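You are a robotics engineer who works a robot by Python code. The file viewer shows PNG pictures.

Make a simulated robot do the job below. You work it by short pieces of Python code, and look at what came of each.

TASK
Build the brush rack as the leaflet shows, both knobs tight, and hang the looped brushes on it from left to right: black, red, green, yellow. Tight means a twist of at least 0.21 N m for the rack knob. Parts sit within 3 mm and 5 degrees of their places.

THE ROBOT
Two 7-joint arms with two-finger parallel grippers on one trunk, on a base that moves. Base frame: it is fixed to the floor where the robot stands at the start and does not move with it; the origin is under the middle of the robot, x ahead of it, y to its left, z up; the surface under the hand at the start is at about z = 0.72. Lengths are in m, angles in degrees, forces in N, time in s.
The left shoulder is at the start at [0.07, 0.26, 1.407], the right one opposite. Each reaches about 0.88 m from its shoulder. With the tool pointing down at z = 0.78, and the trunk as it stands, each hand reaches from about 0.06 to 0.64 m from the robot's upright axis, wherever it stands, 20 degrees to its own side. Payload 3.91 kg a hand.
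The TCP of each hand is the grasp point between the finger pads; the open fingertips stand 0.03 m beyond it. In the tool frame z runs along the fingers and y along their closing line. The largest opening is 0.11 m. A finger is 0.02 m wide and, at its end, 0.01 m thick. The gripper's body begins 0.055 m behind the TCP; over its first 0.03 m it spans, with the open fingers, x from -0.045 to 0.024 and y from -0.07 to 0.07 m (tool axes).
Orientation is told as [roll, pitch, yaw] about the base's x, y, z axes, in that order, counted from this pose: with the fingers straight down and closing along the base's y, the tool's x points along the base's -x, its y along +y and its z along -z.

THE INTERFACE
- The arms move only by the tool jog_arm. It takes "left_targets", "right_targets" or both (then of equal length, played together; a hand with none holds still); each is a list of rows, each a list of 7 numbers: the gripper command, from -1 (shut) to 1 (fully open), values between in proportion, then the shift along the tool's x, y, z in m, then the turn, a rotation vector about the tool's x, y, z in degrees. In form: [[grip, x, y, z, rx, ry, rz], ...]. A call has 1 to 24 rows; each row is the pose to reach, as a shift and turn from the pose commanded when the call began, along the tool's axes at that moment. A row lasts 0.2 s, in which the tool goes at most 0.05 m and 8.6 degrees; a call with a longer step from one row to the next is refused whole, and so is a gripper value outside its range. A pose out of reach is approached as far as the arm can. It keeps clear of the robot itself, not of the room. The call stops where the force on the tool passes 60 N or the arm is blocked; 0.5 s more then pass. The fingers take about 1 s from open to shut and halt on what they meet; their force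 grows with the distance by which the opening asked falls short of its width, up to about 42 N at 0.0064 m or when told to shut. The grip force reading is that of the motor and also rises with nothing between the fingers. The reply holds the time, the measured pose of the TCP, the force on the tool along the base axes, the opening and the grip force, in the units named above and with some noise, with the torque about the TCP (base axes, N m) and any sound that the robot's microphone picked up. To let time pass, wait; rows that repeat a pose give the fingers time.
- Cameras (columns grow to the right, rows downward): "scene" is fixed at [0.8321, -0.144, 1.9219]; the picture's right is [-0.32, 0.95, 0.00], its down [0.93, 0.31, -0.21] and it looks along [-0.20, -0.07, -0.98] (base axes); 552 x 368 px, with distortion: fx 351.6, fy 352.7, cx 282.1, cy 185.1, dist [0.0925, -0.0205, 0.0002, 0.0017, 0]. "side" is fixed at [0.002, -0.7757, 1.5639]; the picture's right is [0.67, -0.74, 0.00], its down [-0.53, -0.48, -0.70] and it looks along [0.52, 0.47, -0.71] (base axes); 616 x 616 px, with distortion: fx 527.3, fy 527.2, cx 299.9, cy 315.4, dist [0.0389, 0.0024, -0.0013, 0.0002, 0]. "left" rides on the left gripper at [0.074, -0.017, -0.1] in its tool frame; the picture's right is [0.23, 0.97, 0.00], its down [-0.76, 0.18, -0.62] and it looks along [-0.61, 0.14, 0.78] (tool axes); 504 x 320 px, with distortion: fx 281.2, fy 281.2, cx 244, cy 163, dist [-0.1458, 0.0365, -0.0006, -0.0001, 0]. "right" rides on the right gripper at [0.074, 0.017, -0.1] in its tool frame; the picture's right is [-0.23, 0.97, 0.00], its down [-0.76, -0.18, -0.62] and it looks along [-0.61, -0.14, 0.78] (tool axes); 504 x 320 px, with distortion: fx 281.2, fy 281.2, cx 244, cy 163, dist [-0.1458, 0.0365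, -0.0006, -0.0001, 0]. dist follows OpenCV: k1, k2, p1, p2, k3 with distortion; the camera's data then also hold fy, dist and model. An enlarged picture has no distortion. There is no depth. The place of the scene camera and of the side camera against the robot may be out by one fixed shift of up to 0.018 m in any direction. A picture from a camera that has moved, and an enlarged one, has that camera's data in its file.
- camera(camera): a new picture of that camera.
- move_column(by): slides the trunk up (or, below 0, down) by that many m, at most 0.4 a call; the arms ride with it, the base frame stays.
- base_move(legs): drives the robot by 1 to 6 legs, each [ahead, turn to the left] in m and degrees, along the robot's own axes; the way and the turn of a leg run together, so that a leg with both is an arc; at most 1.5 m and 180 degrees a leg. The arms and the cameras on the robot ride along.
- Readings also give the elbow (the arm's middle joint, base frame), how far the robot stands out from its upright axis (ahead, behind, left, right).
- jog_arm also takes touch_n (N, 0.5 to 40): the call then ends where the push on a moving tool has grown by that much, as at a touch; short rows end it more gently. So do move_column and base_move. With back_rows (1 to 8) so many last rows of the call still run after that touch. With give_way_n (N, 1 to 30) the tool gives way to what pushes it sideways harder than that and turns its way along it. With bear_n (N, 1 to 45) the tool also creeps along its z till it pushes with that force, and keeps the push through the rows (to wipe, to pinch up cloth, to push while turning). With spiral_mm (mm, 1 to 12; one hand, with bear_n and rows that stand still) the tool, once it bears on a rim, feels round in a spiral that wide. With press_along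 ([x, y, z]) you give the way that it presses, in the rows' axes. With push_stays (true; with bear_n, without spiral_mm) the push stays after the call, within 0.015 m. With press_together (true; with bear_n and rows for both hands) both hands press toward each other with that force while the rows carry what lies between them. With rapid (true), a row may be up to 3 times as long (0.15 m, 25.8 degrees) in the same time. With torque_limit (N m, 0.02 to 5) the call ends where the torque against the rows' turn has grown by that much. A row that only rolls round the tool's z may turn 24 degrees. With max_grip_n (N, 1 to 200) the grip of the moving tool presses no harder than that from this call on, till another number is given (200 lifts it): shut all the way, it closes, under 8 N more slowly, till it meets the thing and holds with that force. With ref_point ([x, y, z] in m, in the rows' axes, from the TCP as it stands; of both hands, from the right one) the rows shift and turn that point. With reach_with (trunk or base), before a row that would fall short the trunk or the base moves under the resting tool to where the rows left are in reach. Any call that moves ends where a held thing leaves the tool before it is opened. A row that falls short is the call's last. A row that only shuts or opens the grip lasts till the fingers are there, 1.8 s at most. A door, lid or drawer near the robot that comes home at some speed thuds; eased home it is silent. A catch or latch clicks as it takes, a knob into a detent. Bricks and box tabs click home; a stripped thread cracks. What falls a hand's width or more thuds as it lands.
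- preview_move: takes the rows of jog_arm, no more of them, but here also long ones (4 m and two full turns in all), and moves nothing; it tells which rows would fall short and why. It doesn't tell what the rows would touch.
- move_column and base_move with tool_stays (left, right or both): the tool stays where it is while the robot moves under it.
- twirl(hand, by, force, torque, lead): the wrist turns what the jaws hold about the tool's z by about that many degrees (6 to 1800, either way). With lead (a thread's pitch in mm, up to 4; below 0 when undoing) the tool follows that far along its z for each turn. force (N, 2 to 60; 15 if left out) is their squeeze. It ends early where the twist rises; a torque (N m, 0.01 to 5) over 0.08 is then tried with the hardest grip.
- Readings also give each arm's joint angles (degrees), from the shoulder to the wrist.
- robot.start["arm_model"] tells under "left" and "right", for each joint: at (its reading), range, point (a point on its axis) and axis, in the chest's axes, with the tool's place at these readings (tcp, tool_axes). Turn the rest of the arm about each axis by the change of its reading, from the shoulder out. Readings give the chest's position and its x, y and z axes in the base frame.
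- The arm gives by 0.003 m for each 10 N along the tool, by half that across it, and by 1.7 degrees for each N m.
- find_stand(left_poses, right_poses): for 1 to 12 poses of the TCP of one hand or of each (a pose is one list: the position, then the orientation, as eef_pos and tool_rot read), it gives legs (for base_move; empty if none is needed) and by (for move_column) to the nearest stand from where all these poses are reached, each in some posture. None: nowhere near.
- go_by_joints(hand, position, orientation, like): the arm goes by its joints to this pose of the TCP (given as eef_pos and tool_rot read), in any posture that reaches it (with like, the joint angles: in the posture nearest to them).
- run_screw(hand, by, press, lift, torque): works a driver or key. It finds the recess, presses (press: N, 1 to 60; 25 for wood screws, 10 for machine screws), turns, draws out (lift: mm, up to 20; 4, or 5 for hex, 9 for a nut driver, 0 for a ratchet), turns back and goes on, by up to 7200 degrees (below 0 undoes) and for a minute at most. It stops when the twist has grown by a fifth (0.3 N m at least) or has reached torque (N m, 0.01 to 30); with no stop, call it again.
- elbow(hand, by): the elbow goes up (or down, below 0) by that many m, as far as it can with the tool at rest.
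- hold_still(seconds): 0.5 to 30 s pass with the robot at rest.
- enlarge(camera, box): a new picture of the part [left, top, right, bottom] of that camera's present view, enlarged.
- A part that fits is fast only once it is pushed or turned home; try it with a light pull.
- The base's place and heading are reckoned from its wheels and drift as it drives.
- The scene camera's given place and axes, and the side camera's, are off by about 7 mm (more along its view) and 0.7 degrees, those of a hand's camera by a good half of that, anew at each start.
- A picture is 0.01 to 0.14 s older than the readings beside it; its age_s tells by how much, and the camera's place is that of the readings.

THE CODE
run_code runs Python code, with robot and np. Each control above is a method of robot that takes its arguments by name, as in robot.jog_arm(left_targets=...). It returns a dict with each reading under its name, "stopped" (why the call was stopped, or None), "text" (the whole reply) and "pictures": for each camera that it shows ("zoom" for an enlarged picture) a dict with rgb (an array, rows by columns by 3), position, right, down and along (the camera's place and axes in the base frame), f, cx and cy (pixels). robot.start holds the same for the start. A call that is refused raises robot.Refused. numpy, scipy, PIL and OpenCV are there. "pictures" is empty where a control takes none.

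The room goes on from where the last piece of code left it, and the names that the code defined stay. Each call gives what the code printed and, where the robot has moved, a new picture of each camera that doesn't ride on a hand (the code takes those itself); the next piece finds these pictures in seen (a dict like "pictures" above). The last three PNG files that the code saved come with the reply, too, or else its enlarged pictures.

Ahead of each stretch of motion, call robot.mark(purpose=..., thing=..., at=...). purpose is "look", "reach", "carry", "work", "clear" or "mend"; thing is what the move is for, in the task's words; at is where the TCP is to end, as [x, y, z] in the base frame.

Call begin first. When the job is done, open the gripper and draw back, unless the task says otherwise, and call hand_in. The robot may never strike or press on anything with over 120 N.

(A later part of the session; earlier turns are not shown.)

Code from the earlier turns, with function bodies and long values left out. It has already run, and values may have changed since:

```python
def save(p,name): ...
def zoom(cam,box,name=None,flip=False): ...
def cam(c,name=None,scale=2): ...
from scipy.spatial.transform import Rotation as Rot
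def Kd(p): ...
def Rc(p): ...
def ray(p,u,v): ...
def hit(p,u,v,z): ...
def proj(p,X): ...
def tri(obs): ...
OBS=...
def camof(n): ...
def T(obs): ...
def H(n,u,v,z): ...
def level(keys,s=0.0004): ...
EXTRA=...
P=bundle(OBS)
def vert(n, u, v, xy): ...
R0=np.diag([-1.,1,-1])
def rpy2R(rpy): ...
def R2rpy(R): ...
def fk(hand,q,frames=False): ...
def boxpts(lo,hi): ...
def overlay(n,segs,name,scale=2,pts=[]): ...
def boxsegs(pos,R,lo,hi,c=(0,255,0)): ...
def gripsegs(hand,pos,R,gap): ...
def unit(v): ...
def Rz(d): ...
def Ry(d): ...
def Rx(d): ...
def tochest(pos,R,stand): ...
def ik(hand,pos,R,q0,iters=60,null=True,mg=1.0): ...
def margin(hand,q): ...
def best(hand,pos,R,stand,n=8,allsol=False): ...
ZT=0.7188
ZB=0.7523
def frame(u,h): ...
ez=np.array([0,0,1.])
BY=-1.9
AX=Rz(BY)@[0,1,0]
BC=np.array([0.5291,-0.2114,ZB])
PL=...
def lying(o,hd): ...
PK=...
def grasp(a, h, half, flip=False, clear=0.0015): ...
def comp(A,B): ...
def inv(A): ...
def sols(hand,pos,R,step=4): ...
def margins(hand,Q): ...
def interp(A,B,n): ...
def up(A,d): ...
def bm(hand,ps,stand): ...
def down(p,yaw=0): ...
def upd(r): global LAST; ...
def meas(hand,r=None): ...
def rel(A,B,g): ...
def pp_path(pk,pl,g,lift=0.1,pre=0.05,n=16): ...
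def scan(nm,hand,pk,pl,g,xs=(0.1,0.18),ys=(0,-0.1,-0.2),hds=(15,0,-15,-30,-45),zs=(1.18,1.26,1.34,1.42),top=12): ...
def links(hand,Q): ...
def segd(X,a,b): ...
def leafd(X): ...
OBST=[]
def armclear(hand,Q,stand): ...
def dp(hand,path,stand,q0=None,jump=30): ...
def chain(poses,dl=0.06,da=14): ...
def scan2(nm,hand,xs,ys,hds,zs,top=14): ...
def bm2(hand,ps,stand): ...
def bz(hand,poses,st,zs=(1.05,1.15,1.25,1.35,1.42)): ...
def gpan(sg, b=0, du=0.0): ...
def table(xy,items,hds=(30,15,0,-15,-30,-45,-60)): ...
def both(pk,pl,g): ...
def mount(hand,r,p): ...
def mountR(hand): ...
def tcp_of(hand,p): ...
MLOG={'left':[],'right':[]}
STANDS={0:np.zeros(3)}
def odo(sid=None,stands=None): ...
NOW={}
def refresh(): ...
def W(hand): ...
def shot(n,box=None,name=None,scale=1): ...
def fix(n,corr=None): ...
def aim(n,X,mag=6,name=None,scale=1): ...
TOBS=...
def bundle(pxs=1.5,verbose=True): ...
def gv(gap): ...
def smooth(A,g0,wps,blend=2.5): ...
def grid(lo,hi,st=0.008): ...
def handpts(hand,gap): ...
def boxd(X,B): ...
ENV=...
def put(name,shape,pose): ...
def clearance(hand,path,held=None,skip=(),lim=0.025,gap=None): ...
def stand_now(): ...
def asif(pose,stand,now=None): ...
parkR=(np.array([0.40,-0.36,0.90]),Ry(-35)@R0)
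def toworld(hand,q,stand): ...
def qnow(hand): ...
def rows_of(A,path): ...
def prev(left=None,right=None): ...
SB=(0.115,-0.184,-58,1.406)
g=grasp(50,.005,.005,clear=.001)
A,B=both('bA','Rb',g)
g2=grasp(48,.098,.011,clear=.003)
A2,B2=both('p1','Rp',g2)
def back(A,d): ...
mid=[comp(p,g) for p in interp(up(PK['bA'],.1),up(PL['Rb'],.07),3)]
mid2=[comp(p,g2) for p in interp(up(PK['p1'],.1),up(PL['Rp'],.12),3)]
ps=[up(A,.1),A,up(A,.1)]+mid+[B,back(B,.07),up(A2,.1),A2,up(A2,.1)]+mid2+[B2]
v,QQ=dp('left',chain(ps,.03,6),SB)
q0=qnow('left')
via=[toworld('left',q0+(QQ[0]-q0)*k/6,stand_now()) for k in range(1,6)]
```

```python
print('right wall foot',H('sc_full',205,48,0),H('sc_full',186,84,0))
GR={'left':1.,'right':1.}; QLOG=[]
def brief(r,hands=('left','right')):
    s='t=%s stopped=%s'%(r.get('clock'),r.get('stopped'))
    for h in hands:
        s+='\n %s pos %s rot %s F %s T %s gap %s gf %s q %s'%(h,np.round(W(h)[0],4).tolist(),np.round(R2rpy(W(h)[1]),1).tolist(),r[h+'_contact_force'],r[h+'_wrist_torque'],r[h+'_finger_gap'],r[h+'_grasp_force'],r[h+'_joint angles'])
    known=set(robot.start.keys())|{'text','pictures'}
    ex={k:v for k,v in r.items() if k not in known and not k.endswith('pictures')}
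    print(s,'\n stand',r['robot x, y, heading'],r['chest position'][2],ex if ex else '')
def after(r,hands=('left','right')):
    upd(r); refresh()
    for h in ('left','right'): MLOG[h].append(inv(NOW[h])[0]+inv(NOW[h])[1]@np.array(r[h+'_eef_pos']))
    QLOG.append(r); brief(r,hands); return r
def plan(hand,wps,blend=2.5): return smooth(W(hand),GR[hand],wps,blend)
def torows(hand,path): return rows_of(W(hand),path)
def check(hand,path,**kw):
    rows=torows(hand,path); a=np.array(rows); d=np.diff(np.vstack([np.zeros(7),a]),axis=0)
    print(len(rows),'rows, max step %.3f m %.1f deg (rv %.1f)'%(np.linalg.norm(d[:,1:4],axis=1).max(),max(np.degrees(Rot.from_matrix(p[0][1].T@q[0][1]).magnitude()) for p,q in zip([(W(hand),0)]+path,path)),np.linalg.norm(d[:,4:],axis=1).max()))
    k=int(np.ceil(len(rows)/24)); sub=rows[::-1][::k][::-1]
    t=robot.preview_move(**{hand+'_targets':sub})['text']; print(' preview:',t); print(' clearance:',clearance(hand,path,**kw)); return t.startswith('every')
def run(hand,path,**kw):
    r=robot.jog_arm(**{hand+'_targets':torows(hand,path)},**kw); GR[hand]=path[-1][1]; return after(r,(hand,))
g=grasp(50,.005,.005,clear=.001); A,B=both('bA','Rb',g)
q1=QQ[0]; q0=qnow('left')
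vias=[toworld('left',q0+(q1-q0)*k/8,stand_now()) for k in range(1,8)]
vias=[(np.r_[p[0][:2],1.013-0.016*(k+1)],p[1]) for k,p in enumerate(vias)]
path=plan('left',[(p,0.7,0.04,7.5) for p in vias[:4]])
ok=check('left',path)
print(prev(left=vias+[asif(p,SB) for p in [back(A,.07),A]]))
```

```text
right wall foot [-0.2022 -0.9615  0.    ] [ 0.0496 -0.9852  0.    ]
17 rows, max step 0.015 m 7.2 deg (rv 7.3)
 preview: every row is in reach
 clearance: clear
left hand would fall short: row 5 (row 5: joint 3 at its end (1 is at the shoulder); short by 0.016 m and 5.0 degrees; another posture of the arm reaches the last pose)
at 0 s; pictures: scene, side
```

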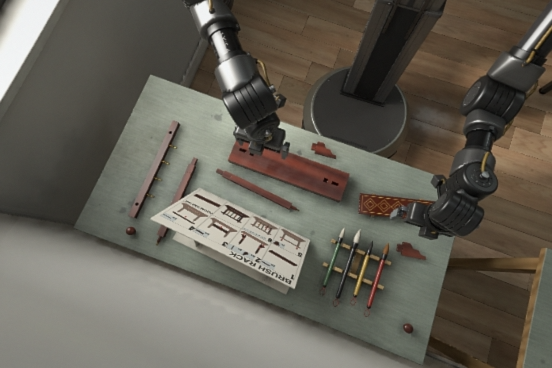

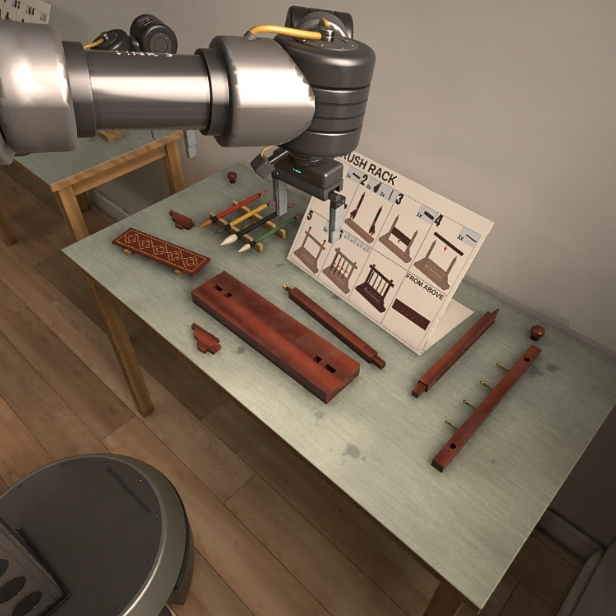

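```python
vias=[toworld('left',q0+(q1-q0)*k/8,stand_now()) for k in range(1,8)]
vias=[(np.r_[p[0][:2],max(p[0][2],0.86)],p[1]) for k,p in enumerate(vias)]
parkR=(np.array([0.43,-0.29,0.96]),Ry(-12)@R0)
pL=plan('left',[(p,0.7,0.04,7.5) for p in vias[:4]]); n=len(pL)
pR=plan('right',[(parkR,1.,np.linalg.norm(parkR[0]-W('right')[0])/(n-2.5)*1.01,7.5)]); pR=(pR+[pR[-1]]*n)[:n]
check('left',pL); check('right',pR)
print(prev(left=vias+[asif(p,SB) for p in [back(A,.07),A,up(A,.1)]+mid+[B]],right=[parkR]))
print([np.round(p[0],3) for p in vias], asif(vias[3],stand_now(),SB)[0])
```

```text
17 rows, max step 0.019 m 7.2 deg (rv 7.3)
 preview: every row is in reach
 clearance: clear
17 rows, max step 0.011 m 0.8 deg (rv 0.8)
 preview: every row is in reach
 clearance: clear
every row is in reach
[array([0.63 , 0.206, 0.964]), array([0.615, 0.232, 0.919]), array([0.58 , 0.247, 0.876]), array([0.521, 0.252, 0.86 ]), array([0.437, 0.254, 0.86 ]), array([0.332, 0.26 , 0.86 ]), array([0.215, 0.275, 0.86 ])] [ 0.6041 -0.4934  0.86  ]
at 0 s; pictures: scene, side
```

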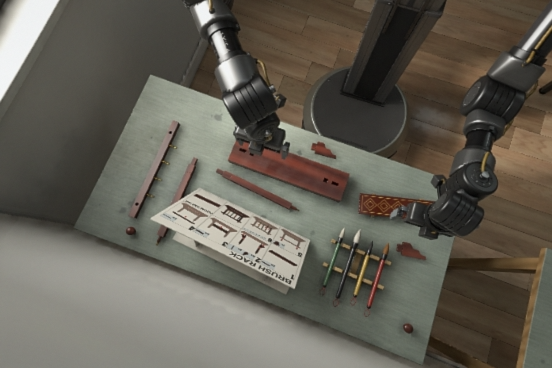

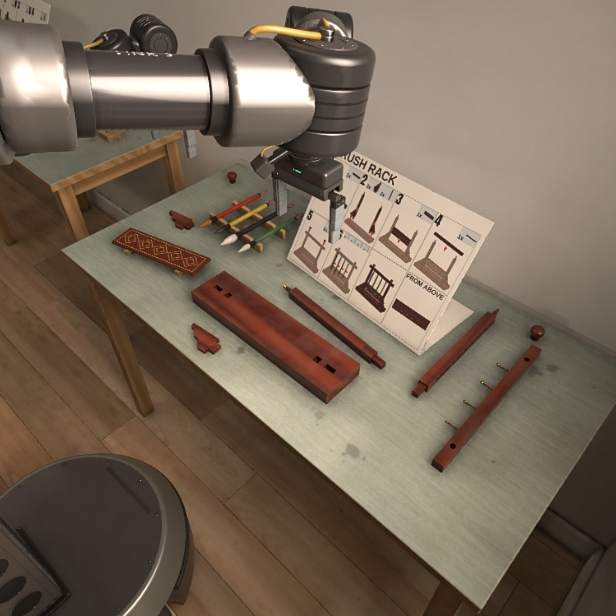

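```python
pL=plan('left',[(p,0.6,0.04,7.5) for p in vias[:5]]); n=len(pL)
pR=plan('right',[(parkR,1.,np.linalg.norm(parkR[0]-W('right')[0])/(n-2.5)*1.01,7.5)]); pR=(pR+[pR[-1]]*n)[:n]
assert check('left',pL)
robot.mark(purpose='reach',thing='bracket',at=[float(v) for v in vias[4][0]])
r=robot.jog_arm(left_targets=torows('left',pL),right_targets=torows('right',pR)); GR['left']=0.6
after(r); print(r['text']); print(vias[4][0],R2rpy(vias[4][1]),MLOG)
shot('l1',name='a.png',scale=2); shot('r1',name='b.png',scale=2)
```

```text
20 rows, max step 0.022 m 7.6 deg (rv 7.6)
 preview: every row is in reach
 clearance: clear
t=4.4 stopped=None
 left pos [0.4378, 0.2546, 0.8612] rot [38.1, 29.1, -116.7] F [-0.2, -0.7, 0.3] T [-0.02, 0.01, 0.0] gap 0.0884 gf 0.1 q [53.2, 33.1, -138.7, 101.4, 51.3, -68.1, -45.1]
 right pos [0.4299, -0.2884, 0.958] rot [-0.2, -11.7, -0.1] F [0.0, -0.2, -0.6] T [0.0, 0.03, 0.01] gap 0.1101 gf 0.0 q [70.0, 45.7, -104.1, 115.1, -63.8, -35.2, 153.9] 
 stand [-0.0004, 0.0014, 0.0] 1.4064 {"left joints allow a turn about the tool's z of": [130.0, -310.0], "right joints allow a turn about the tool's z of": [20.0, -330.0]}
clock: 4.4
left_eef_pos: [0.4378, 0.2538, 0.8608]
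left_tool_rot: [38.1, 29.1, -116.9]
left_contact_force: [-0.2, -0.7, 0.3]
left_wrist_torque: [-0.02, 0.01, 0.0]
left_finger_gap: 0.0884
left_grasp_force: 0.1
left_joint angles: [53.2, 33.1, -138.7, 101.4, 51.3, -68.1, -45.1]
left_elbow: [0.3196, 0.4502, 1.1934]
right_eef_pos: [0.4299, -0.2895, 0.9592]
right_tool_rot: [-0.2, -11.8, -0.1]
right_contact_force: [0.0, -0.2, -0.6]
right_wrist_torque: [0.0, 0.03, 0.01]
right_finger_gap: 0.1101
right_grasp_force: 0.0
right_joint angles: [70.0, 45.7, -104.1, 115.1, -63.8, -35.2, 153.9]
right_elbow: [0.3356, -0.509, 1.3034]
left joints allow a turn about the tool's z of: [130.0, -310.0]
right joints allow a turn about the tool's z of: [20.0, -330.0]
trunk travel left (down, up): [-0.917, 0.023]
robot x, y, heading: [-0.0004, 0.0014, 0.0]
stands out: [0.494, 0.284, 0.533, 0.582]
chest position: [-0.0003, -0.0002, 1.4064]
chest axes: [[1.0, 0.0001, -0.0001], [-0.0001, 1.0, -0.0001], [0.0001, 0.0001, 1.0]]
[0.437  0.2545 0.86  ] [  37.853    29.1892 -117.1531] {'left': [array([-0.0009,  0.0003,  0.0002])], 'right': [array([-0.0002, -0.0011, -0.0012])]}
at 4 s; pictures: scene, side, a.png, b.png
```

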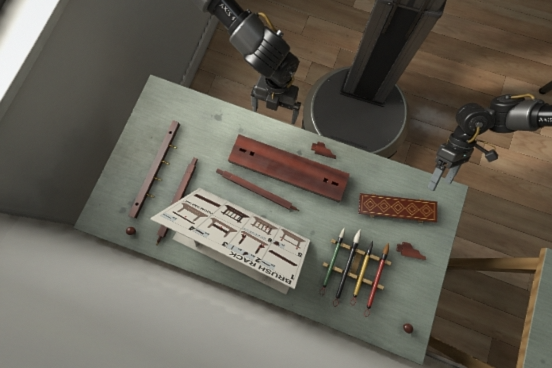

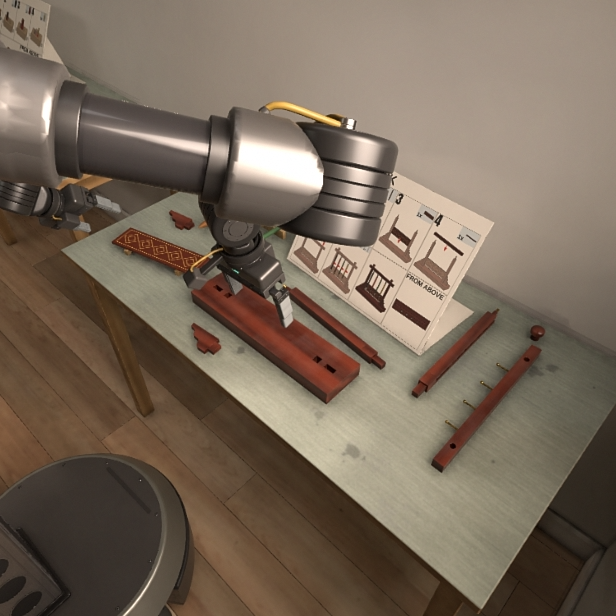

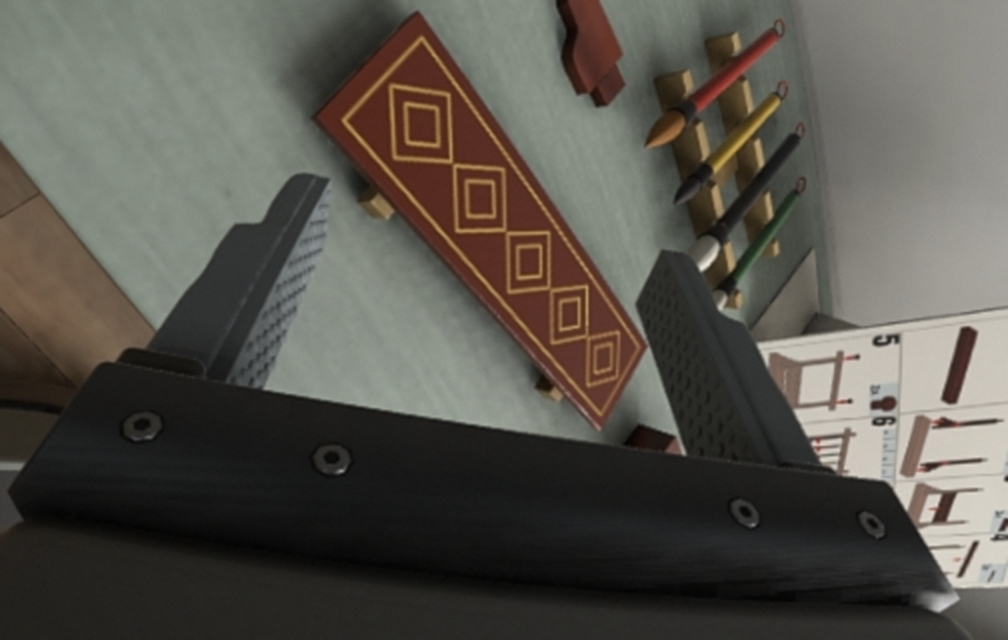

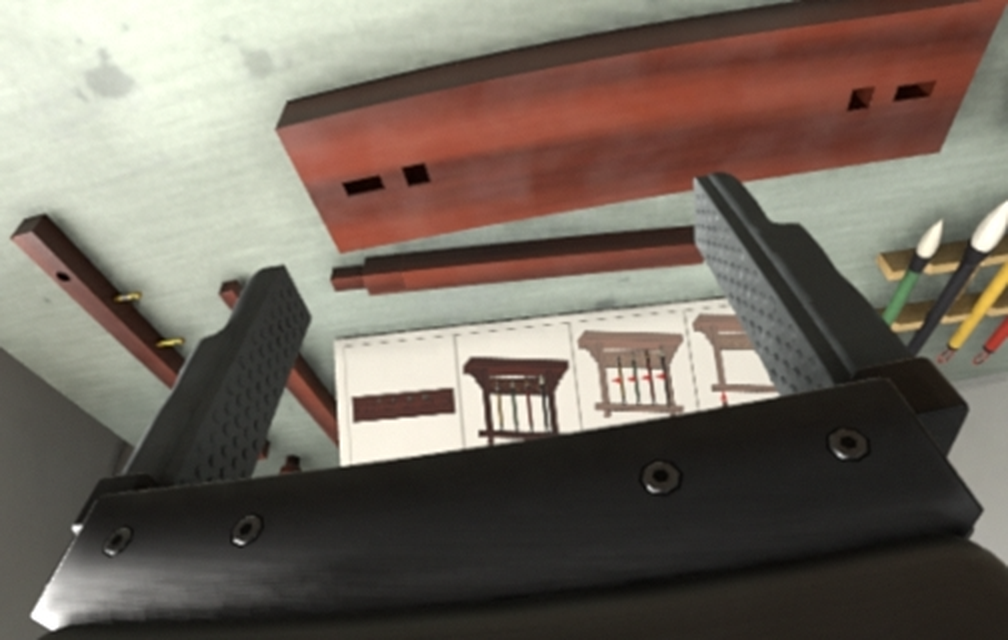

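```python
shot('l1_a',[145,0,345,127],'a.png',2)
shot('r1_a',[125,35,275,155],'b.png',2)
shot('r1_b',[385,20,504,125],'c.png',2)
```

```text
at 4 s; pictures: a.png, b.png, c.png
```

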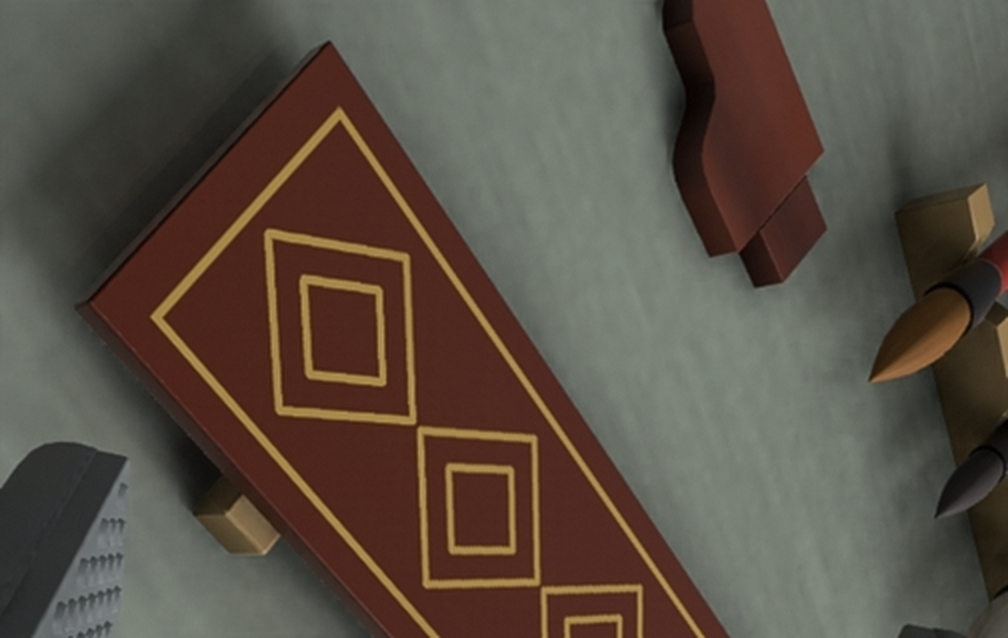

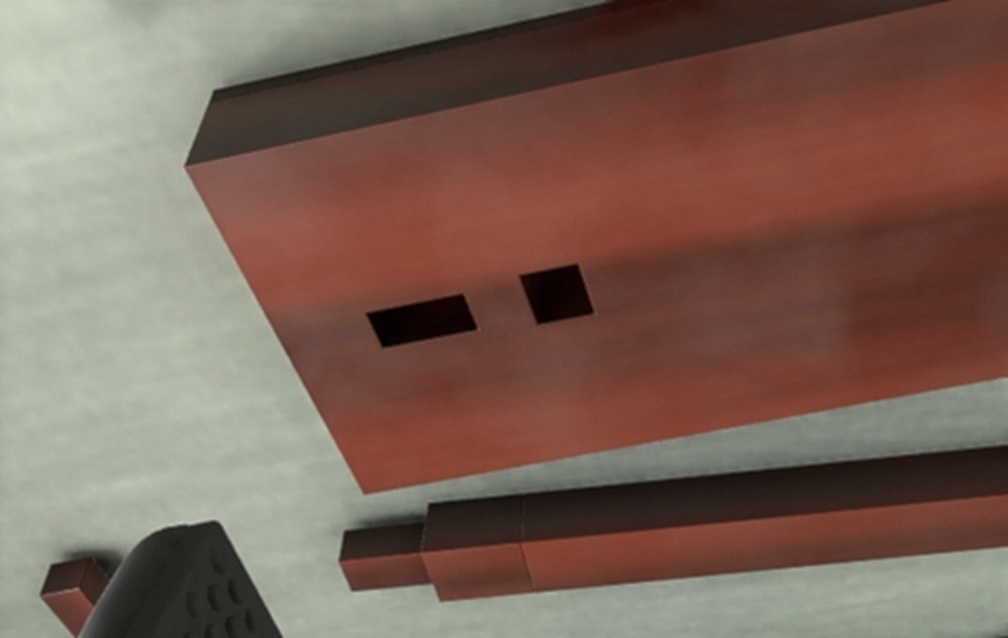

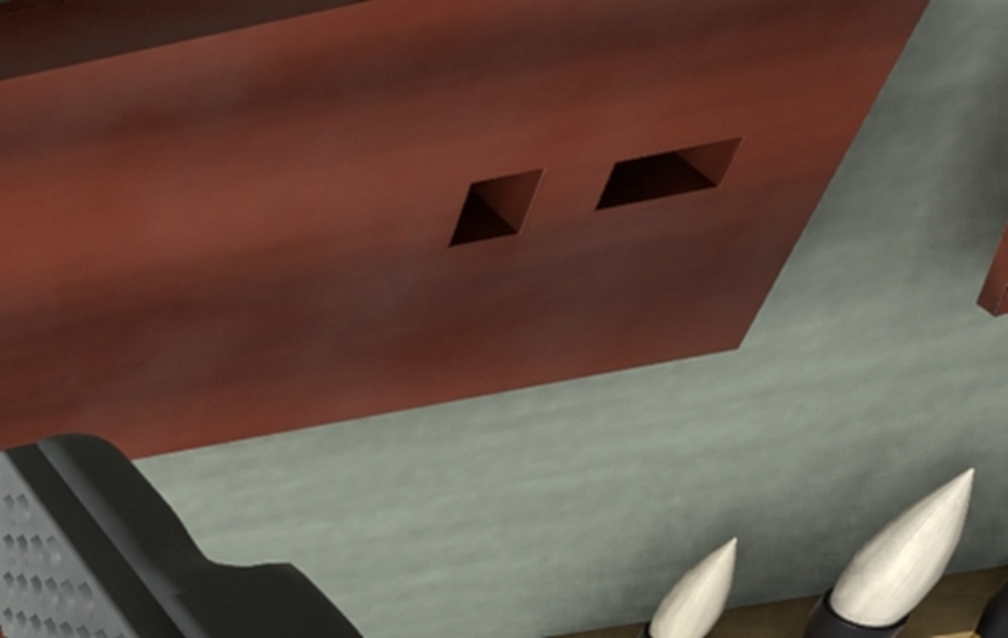

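```python
shot('sc1_pan',[355,165,447,226],'a.png',2)
shot('sc1_baseR',[210,125,302,186],'b.png',2)
shot('sd1_fL',[60,160,163,263],'c.png',1)
```

```text
at 4 s; pictures: a.png, b.png, c.png
```

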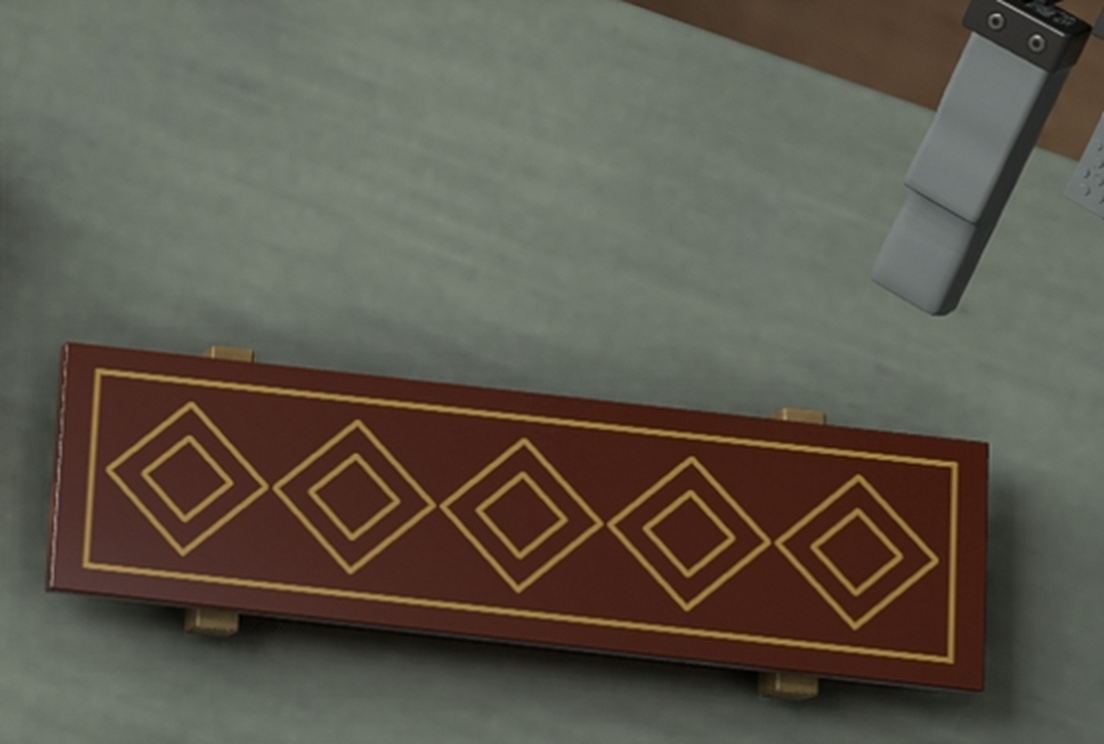

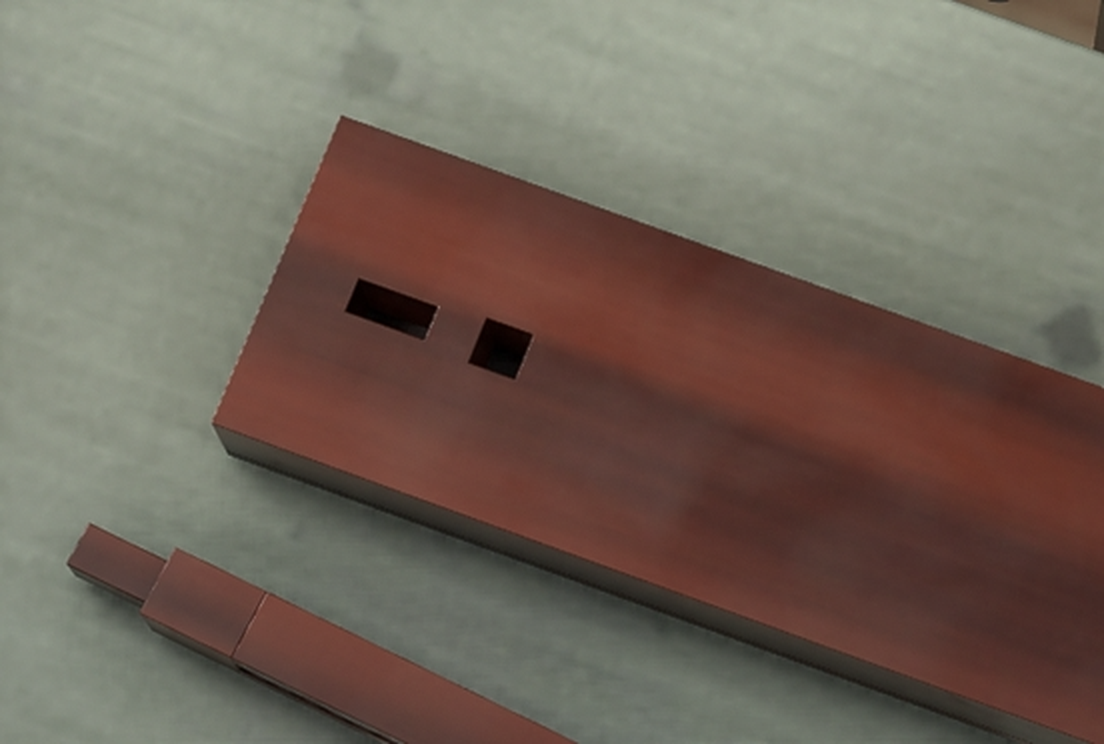

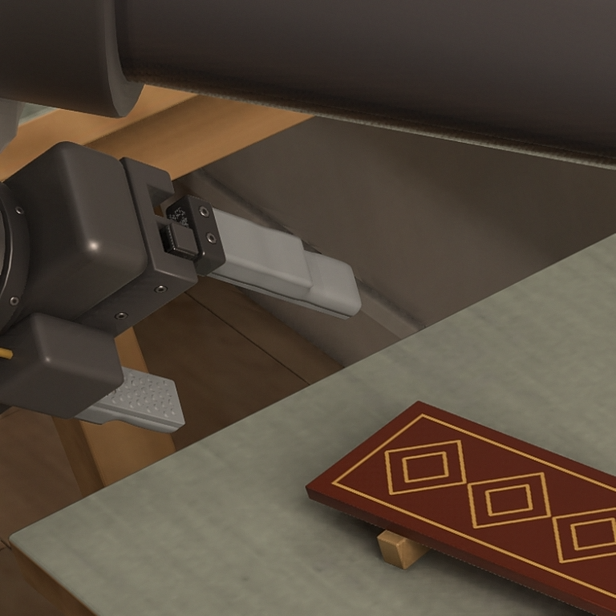

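```python
def ob(pic,scale,**kw):
    for k,(u,v) in kw.items():
        OBS[k]=[o for o in OBS.get(k,[]) if o[0]!=pic]+[(pic,(u+.5)/scale-.5,(v+.5)/scale-.5)]
def tob(pic,scale,hand,u,v,pt): TOBS.append((pic,(u+.5)/scale-.5,(v+.5)/scale-.5,hand,pt))
ob('l1_a',2,pan_LF=(330,41),pan_LN=(90,303),ln_LF=(339,112),ln_LN=(157,317),red_tip=(869,382),yellow_tip=(935,518),brL_shF=(824,152),d5_F=(407,257),d5_N=(278,412),d4_F=(534,438),d4_N=(427,584))
ob('sc1_pan',2,pan_LF=(984,688),pan_LN=(989,443),ln_LF=(951,661),ln_LN=(956,465),d5_F=(855,627),d5_N=(858,477),d4_F=(687,609),d4_N=(691,459),pan_RN=(67,343),pan_RF=(49,588),ln_RN=(98,371),ln_RF=(85,566))
ob('sd_panel',1,pan_LF=(130,187),pan_LN=(22,269),ln_LF=(135,201),ln_LN=(50,267),d5_F=(170,226),d5_N=(104,275),d4_F=(250,257),d4_N=(184,308),pan_RN=(488,459),pan_RF=(588,362),ln_RN=(481,438),ln_RF=(561,367))
ob('r1_a',2,BRN=(185,165),BRF=(365,494),mRb_NR=(365,313),mRb_NL=(464,294),mRb_FL=(478,329),mRb_FR=(383,348),mRp_NR=(519,274),mRp_NL=(578,264),mRp_FL=(594,313),mRp_FR=(537,324),p1_ten_N=(339,561),p1_ten_F=(351,591),p1_sh_N=(422,552),p1_sh_F=(441,602),BRNb=(213,90))
ob('r1_b',2,BLF=(739,348),mLp_NR=(471,183),mLp_NL=(544,168),mLp_FL=(518,233),mLp_FR=(448,247),mLb_NR=(616,162),mLb_NL=(742,137),mLb_FL=(718,187),mLb_FR=(595,210),green_tip=(736,537),black_tip=(974,467))
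ob('sc1_baseR',2,BRN=(342,115),BRF=(213,423),mRb_NR=(359,278),mRb_NL=(439,306),mRb_FL=(425,339),mRb_FR=(345,311),mRp_NR=(487,318),mRp_NL=(534,334),mRp_FL=(515,379),mRp_FR=(468,363),p1_ten_N=(90,523),p1_ten_F=(67,563),p1_sh_N=(176,548),p1_sh_F=(141,612),BRFb=(228,454))
ob('sd_baseR',1,BRN=(220,502),mRp_NL=(132,295),mRp_NR=(163,319),BRNb=(218,564),BRFb=(413,387))
OBS['BLF']=[o for o in OBS['BLF'] if o[0]!='sc_baseL']
tob('l1_a',2,'left',128,457,(.01,-.0442,.03)); tob('sd1_fL',1,'left',173,379,(-.01,-.0442,.03)); tob('sd1_fL',1,'left',185,422,(.01,-.0442,.03))
TOPK=[k for k in OBS if k.startswith(('BL','BR','mL','mR')) and not k.endswith('b')]
EXTRA[:]=[level(TOPK,.0002),level(['p1_ten_N','p1_ten_F','p2_ten_L','p2_ten_R']),level(['peg1','peg2','peg3','peg4']),level(['brL_tipF','brL_shF']),level([k for k in OBS if k.startswith(('pan_','ln_','d4','d5'))],.0002)]
bundle(); print({k:P[k] for k in TOPK+['BRNb','BRFb','pan_LF','pan_LN','pan_RN','pan_RF','p1_sh_N','p1_sh_F','p1_ten_N','p1_ten_F','brL_shF']})
```

```text
scene [ 9.   1.4 -1.2] [-0.03  0.1  -0.09]
side [-5.8 -6.   1. ] [-0.49  0.14  0.41]
left [-2.1 -1.3  0.3] [-0.04  0.17 -0.11]
right [ 0.3 -3.4 -0.4] [-0.29 -0.06  0.13]
stands {0: (array([0., 0.]), np.float64(0.0))} cost 136.8
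large: [('sc_baseL', 'mLp_NL', [-0.2, 0.8]), ('sc_post1', 'p1_sh_N', [-0.9, -0.1]), ('sc_barA', 'p2_ten_L', [0.6, -0.6]), ('r0_b', 'green_tip', [-0.8, -1.1]), ('r0_b', 'black_tip', [-0.6, -1.2]), ('l0_a', 'yellow_tip', [-0.1, 0.9]), ('sc_brush', 'red_tip', [-1.1, -0.3]), ('sc_brush', 'brL_tipF', [-0.8, 0.6]), ('sc_brush', 'brL_shF', [1.0, 1.4]), ('r0_b', 'leaf_L', [-1.3, -1.2]), ('sc_brush', 'leaf_L', [-0.4, 0.7]), ('sd_grip', 'pad', [0.7, -0.9]), ('sd_grip', 'pad', [-0.0, -1.0]), ('sd1_fL', 'pad', [3.9, 16.7]), ('sd1_fL', 'pad', [-5.6, -18.0])]
{'BLN': array([ 0.4856, -0.0046,  0.7513]), 'BRF': array([ 0.5715, -0.417 ,  0.7513]), 'mLb_FL': array([ 0.5397, -0.03  ,  0.7513]), 'mLb_NL': array([ 0.529 , -0.0299,  0.7513]), 'mLb_NR': array([ 0.5285, -0.0539,  0.7513]), 'mLb_FR': array([ 0.5392, -0.0541,  0.7513]), 'mLp_FL': array([ 0.5405, -0.0687,  0.7513]), 'mLp_NL': array([ 0.5261, -0.0685,  0.7514]), 'mLp_NR': array([ 0.5256, -0.0828,  0.7513]), 'mLp_FR': array([ 0.5401, -0.0832,  0.7513]), 'mRb_FL': array([ 0.529 , -0.3679,  0.7513]), 'mRb_NL': array([ 0.518 , -0.3674,  0.7513]), 'mRb_NR': array([ 0.5174, -0.392 ,  0.7513]), 'mRb_FR': array([ 0.5279, -0.3925,  0.7513]), 'mRp_FL': array([ 0.5319, -0.3389,  0.7513]), 'mRp_FR': array([ 0.531 , -0.3534,  0.7513]), 'BLF': array([ 0.5848, -0.0078,  0.7513]), 'BRN': array([ 0.472 , -0.4136,  0.7513]), 'mRp_NR': array([ 0.5165, -0.3525,  0.7513]), 'mRp_NL': array([ 0.5173, -0.3382,  0.7513]), 'BRNb': array([ 0.4724, -0.414 ,  0.7171]), 'BRFb': array([ 0.5715, -0.4177,  0.7173]), 'pan_LF': array([0.5483, 0.3133, 0.7388]), 'pan_LN': array([0.4811, 0.2987, 0.7388]), 'pan_RN': array([0.5349, 0.0485, 0.7388]), 'pan_RF': array([0.603 , 0.0634, 0.7388]), 'p1_sh_N': array([ 0.6077, -0.4173,  0.7384]), 'p1_sh_F': array([ 0.629 , -0.4199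,  0.7395]), 'p1_ten_N': array([ 0.6077, -0.4442,  0.7355]), 'p1_ten_F': array([ 0.6211, -0.4463,  0.7355]), 'brL_shF': array([0.6872, 0.2344, 0.7275])}
at 4 s; pictures: none, as the robot has not moved
```

```python
TOBS[-2:]=[]; tob('sd1_fL',1,'left',173,379,(.01,-.0442,.03)); tob('sd1_fL',1,'left',185,422,(-.01,-.0442,.03))
bundle()
def base_pose():
    c=lambda s:np.mean([P[s+k] for k in ('_FL','_FR','_NL','_NR')],0)
    Lp,Rp,Lb,Rb=c('mLp'),c('mRp'),c('mLb'),c('mRb'); ax=unit((Lp-Rp+Lb-Rb)*[1,1,0])
    print('centre',(Lp+Rp)/2,(Lb+Rb)/2,'yaw',np.degrees(np.arctan2(-ax[0],ax[1])),'spacing',np.linalg.norm(Lp-Rp),np.linalg.norm(Lb-Rb))
    for s in ('mLp','mRp','mLb','mRb'): print(s,np.round([np.linalg.norm(P[s+a]-P[s+b])*1000 for a,b in (('_FL','_FR'),('_NL','_NR'),('_FL','_NL'),('_FR','_NR'))],1),end=' ')
    return (Lp+Rp+Lb+Rb)/4,ax
print(base_pose(),P['BRNb'],P['BRFb'])
```

```text
scene [ 8.9  1.6 -1.4] [-0.01  0.12 -0.1 ]
side [-5.3 -6.1  0.6] [-0.49  0.1   0.45]
left [-2.2 -1.3  0.2] [-0.02  0.2  -0.09]
right [ 0.2 -3.3 -0.7] [-0.26 -0.03  0.14]
stands {0: (array([0., 0.]), np.float64(0.0))} cost 28.7
large: [('sc_baseL', 'mLp_NL', [-0.2, 0.9]), ('sc_post1', 'p1_sh_N', [-0.9, -0.1]), ('sc_barA', 'p2_ten_L', [0.6, -0.6]), ('r0_b', 'green_tip', [-0.8, -1.1]), ('r0_b', 'black_tip', [-0.7, -1.2]), ('l0_a', 'yellow_tip', [-0.1, 0.9]), ('sc_brush', 'red_tip', [-1.1, -0.3]), ('sc_brush', 'brL_tipF', [-0.8, 0.6]), ('sc_brush', 'brL_shF', [1.0, 1.3]), ('r0_b', 'leaf_L', [-1.3, -1.3]), ('sc_brush', 'leaf_L', [-0.4, 0.7]), ('sd_grip', 'pad', [0.8, -0.7]), ('sd_grip', 'pad', [0.1, -0.8])]
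centre [ 0.5284 -0.2106  0.7515] [ 0.5283 -0.2107  0.7515] yaw -1.8878436137027665 spacing 0.2701743188020217 0.3382532624395768
mLp [14.4 14.4 14.4 14.5] mRp [14.5 14.4 14.6 14.5] mLb [24.1 24.1 10.8 10.7] mRb [24.6 24.7 10.9 10.5] (array([ 0.5284, -0.2107,  0.7515]), array([0.0329, 0.9995, 0.    ])) [ 0.4722 -0.4138  0.7172] [ 0.5713 -0.4175  0.7174]
at 4 s; pictures: none, as the robot has not moved
```

```python
def set_base():
    global BC,AX,BY,ZB,ZT
    BC,AX=base_pose(); BY=np.degrees(np.arctan2(-AX[0],AX[1])); ZB=BC[2]; ZT=ZB-0.034
    PL.update({'Lp':(BC+0.135*AX,frame(AX,ez)),'Rp':(BC-0.135*AX,frame(-AX,ez)),'Lb':(BC+0.1691*AX,frame(AX,ez)),'Rb':(BC-0.1691*AX,frame(-AX,ez)),'pan':(BC+[0,0,0.065],frame(AX,ez)),'bar':(BC+[0,0,.26],frame(AX,ez))})
    ENV['table']=[((np.array([0.67,-0.215,ZT]),Rz(-1.7)),[-.305,-.605,-.04],[.305,.605,0])]; ENV['base']=[((BC,Rz(BY)),[-.05,-.205,-.034],[.05,.205,0])]
set_base()
robot.mark(purpose='reach',thing='bracket',at=[float(v) for v in asif(W('left'),stand_now(),SB)[0]])
r=robot.base_move(legs=[[0,-58],[0.217,0]])
SID=1; STANDS[1]=np.zeros(3); after(r); print(r['text'])
shot('l2',name='a.png',scale=2)
```

```text
centre [ 0.5284 -0.2106  0.7515] [ 0.5283 -0.2107  0.7515] yaw -1.8878436137027665 spacing 0.2701743188020217 0.3382532624395768
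mLp [14.4 14.4 14.4 14.5] mRp [14.5 14.4 14.6 14.5] mLb [24.1 24.1 10.8 10.7] mRb [24.6 24.7 10.9 10.5] t=8.8 stopped=None
 left pos [0.5569, -0.4298, 0.8624] rot [38.0, 29.5, -175.7] F [-0.5, 1.1, 0.0] T [0.04, 0.02, 0.0] gap 0.0884 gf 0.1 q [53.1, 33.1, -138.5, 101.4, 51.1, -68.5, -45.3]
 right pos [0.0857, -0.7052, 0.9599] rot [-0.1, -12.3, -59.0] F [-0.4, 0.7, 0.8] T [-0.05, -0.02, -0.04] gap 0.1101 gf 0.0 q [69.8, 45.9, -104.0, 115.2, -63.6, -35.6, 153.6] 
 stand [0.1131, -0.1869, -58.8] 1.4081 
clock: 8.8
left_eef_pos: [0.5557, -0.4284, 0.8615]
left_tool_rot: [38.0, 29.3, -175.7]
left_contact_force: [-0.5, 1.1, 0.0]
left_wrist_torque: [0.04, 0.02, 0.0]
left_finger_gap: 0.0884
left_grasp_force: 0.1
left_joint angles: [53.1, 33.1, -138.5, 101.4, 51.1, -68.5, -45.3]
left_elbow: [0.6618, -0.2269, 1.1935]
right_eef_pos: [0.0879, -0.7043, 0.9593]
right_tool_rot: [0.0, -12.4, -58.8]
right_contact_force: [-0.4, 0.7, 0.8]
right_wrist_torque: [-0.05, -0.02, -0.04]
right_finger_gap: 0.1101
right_grasp_force: 0.0
right_joint angles: [69.8, 45.9, -104.0, 115.2, -63.6, -35.6, 153.6]
right_elbow: [-0.1517, -0.7393, 1.301]
trunk travel left (down, up): [-0.917, 0.023]
robot x, y, heading: [0.1131, -0.1869, -58.8]
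stands out: [0.492, 0.284, 0.532, 0.583]
chest position: [0.1114, -0.1846, 1.4081]
chest axes: [[0.5173, -0.8558, 0.0025], [0.8558, 0.5173, -0.0001], [-0.0012, 0.0022, 1.0]]
at 9 s; pictures: scene, side, a.png
```

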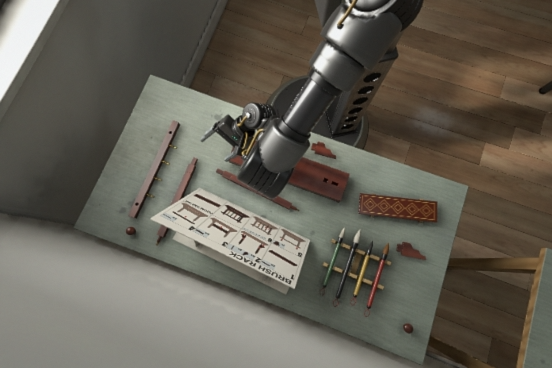

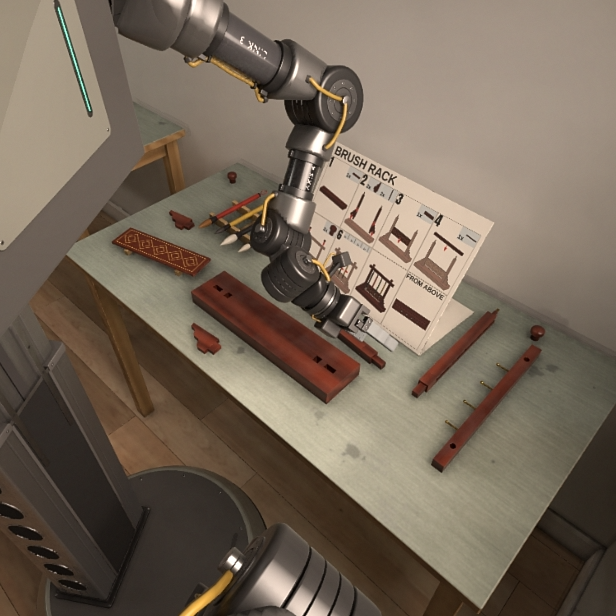

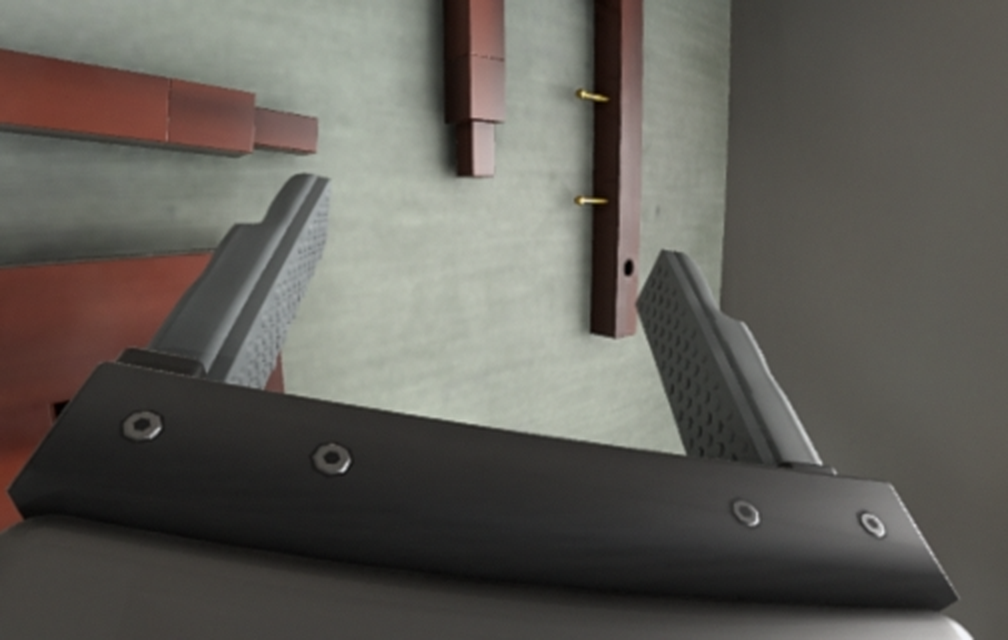

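```python
shot('l2_a',[60,20,260,120],'a.png',2)
shot('l2_b',[215,20,335,110],'b.png',2)
shot('sd2_leaf',[325,150,435,260],'c.png',1)
```

```text
at 9 s; pictures: a.png, b.png, c.png
```

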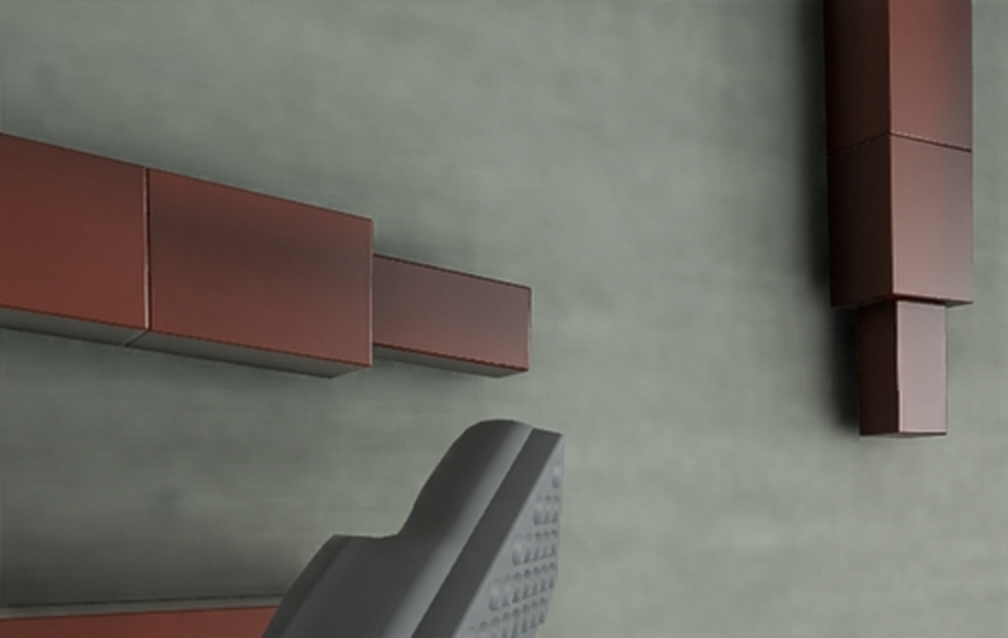

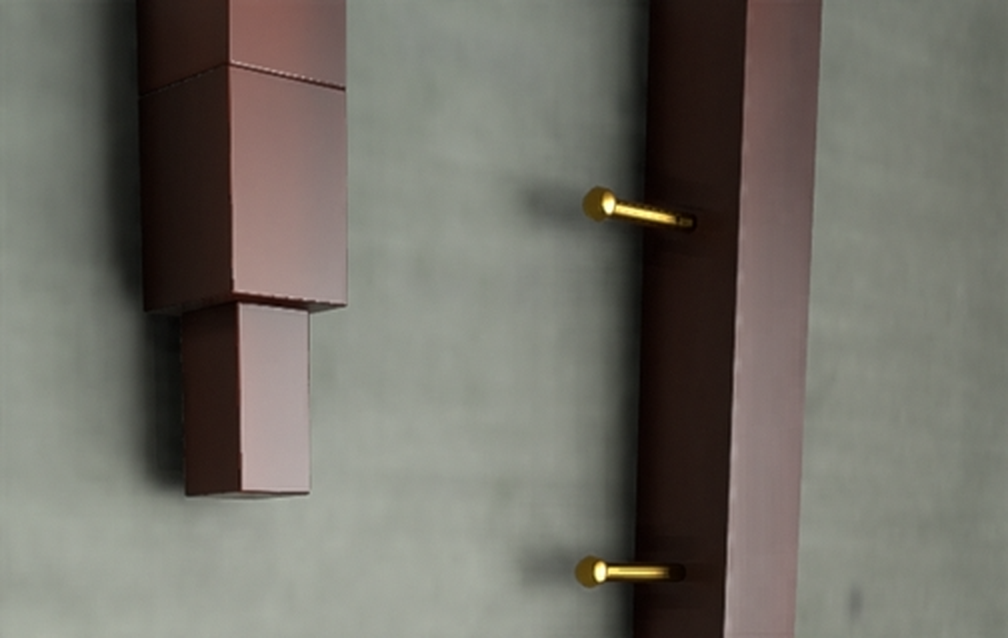

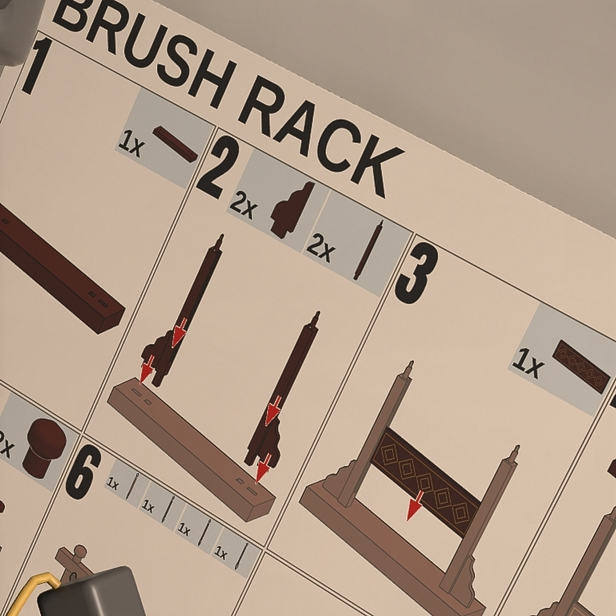

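```python
ob('l2_a',2,p1_ten_F=(531,287),p1_ten_N=(529,371),p1_sh_F=(373,219),p1_sh_N=(371,366),p1_shb_N=(331,378))
ob('sd_baseR',1,p1_shb_N=(477,323))
ob('l2_b',2,p2_ten_L=(241,491),p2_ten_R=(310,493),p2_sh_L=(234,293),p2_sh_R=(347,305),p2_gr_L=(229,64),p2_gr_R=(346,89),peg4=(592,571),peg3=(599,204))
ob('sd_post2a',1,p2_sh_L=(145,269),p2_sh_R=(198,303),p2_gr_L=(200,215),p2_gr_R=(253,249))
ob('sc_barA',1,p2_sh_L=(375,267),p2_sh_R=(345,256),p2_gr_L=(358,309),p2_gr_R=(328,298))
OBS['p1_sh_N']=[o for o in OBS['p1_sh_N'] if o[0]!='sc_post1']
bundle(); set_base(); print(ZT,{k:P[k] for k in OBS if k[:2] in('p1','p2')})
ob('sd_baseL',1,bA_tip=(112,374),bA_shS=(262,472),bA_shC=(174,547),bA_tenS=(274,510),bA_tenC=(226,553))
ob('sc_baseL',1,bA_tip=(252,115),bA_shS=(146,88),bA_shC=(163,31),bA_tenS=(127,68),bA_tenC=(137,39))
for k in OBS:
    if k.startswith('bA'): print(k,T(OBS[k]))
```

```text
scene [ 8.1  1.8 -1.1] [ 0.    0.16 -0.11]
side [-4.8 -6.   1. ] [-0.49  0.08  0.46]
left [-2.3 -1.2  0.1] [-0.01  0.22 -0.07]
right [ 0.2 -3.3 -0.6] [-0.25 -0.02  0.14]
stands {0: (array([0., 0.]), np.float64(0.0)), 1: (array([3.2, 0.8]), np.float64(0.05))} cost 31.3
large: [('sc_baseL', 'mLp_NL', [-0.1, 0.9]), ('r0_b', 'green_tip', [-0.8, -1.1]), ('r0_b', 'black_tip', [-0.7, -1.3]), ('l0_a', 'yellow_tip', [-0.1, 0.9]), ('sc_brush', 'red_tip', [-1.1, -0.3]), ('sc_brush', 'brL_tipF', [-0.8, 0.5]), ('sc_brush', 'brL_shF', [1.0, 1.3]), ('r0_b', 'leaf_L', [-1.3, -1.3]), ('sc_brush', 'leaf_L', [-0.4, 0.7]), ('sc_barA', 'p2_sh_R', [0.9, -0.1]), ('sd_grip', 'pad', [0.7, -0.8]), ('sd_grip', 'pad', [-0.0, -1.0])]
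centre [ 0.5284 -0.2105  0.7515] [ 0.5284 -0.2107  0.7515] yaw -1.8879941250161691 spacing 0.2701714563843067 0.33824985927923334
mLp [14.4 14.4 14.4 14.5] mRp [14.5 14.4 14.6 14.5] mLb [24.1 24.1 10.8 10.7] mRb [24.6 24.6 10.9 10.5] 0.7174740479301254 {'p1_ten_N': array([ 0.6075, -0.444 ,  0.7354]), 'p1_ten_F': array([ 0.621 , -0.446 ,  0.7355]), 'p1_sh_N': array([ 0.6075, -0.4172,  0.7385]), 'p1_sh_F': array([ 0.6288, -0.4197,  0.7395]), 'p2_ten_L': array([ 0.597 , -0.5239,  0.7355]), 'p2_ten_R': array([ 0.5968, -0.5372,  0.7355]), 'p1_shb_N': array([ 0.6075, -0.417 ,  0.7176]), 'p2_sh_L': array([ 0.624 , -0.5214,  0.739 ]), 'p2_sh_R': array([ 0.6234, -0.542 ,  0.7397]), 'p2_gr_L': array([ 0.6543, -0.5224,  0.7389]), 'p2_gr_R': array([ 0.6535, -0.5433,  0.7395])}
bA_tip (array([ 0.4393, -0.0636,  0.7281]), [0.0004, 0.0004])
bA_shS (array([ 0.4439, -0.1405,  0.7274]), [0.0007, 0.0007])
bA_shC (array([ 0.3998, -0.1423,  0.7268]), [0.0001, 0.0001])
bA_tenS (array([ 0.4342, -0.1577,  0.7282]), [0.0008, 0.0008])
bA_tenC (array([ 0.4107, -0.1578,  0.7258]), [0.0005, 0.0005])
at 9 s; pictures: none, as the robot has not moved
```

```python
PK['bA']=lying([0.4218,-0.1414,ZT+.005],93.2); put('bA','br',PK['bA'])
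PK['p1']=lying([0.6182,-0.4184,ZT+.0108],82.5); put('p1','post',PK['p1'])
PK['p2']=lying([0.6238,-0.5317,ZT+.0108],-1.85); put('p2','post',PK['p2'])
gA=grasp(50,.005,.005,clear=.001); A,B=both('bA','Rb',gA)
pre=back(A,.07); c=W('left')
m=interp(c,pre,2)[0]; m=(np.r_[m[0][:2],0.865],m[1])
path=plan('left',[(m,gv(.075),0.035,7),(pre,gv(.066),0.03,7)],blend=3)
ok=check('left',path)
mid=[comp(p,gA) for p in interp(up(PK['bA'],.1),up(PL['Rb'],.06),4)]
print(prev(left=[comp(inv(odo()),p) for p in [m,pre,A,up(A,.1)]+mid+[B]]))
print(dp('left',[p for p,_ in path],stand_now(),q0=qnow('left'))[0])
```

```text
16 rows, max step 0.035 m 6.4 deg (rv 6.4)
 preview: every row is in reach
 clearance: finger-base 23.1mm@13;
every row is in reach
26.1
at 9 s; pictures: scene, side
```

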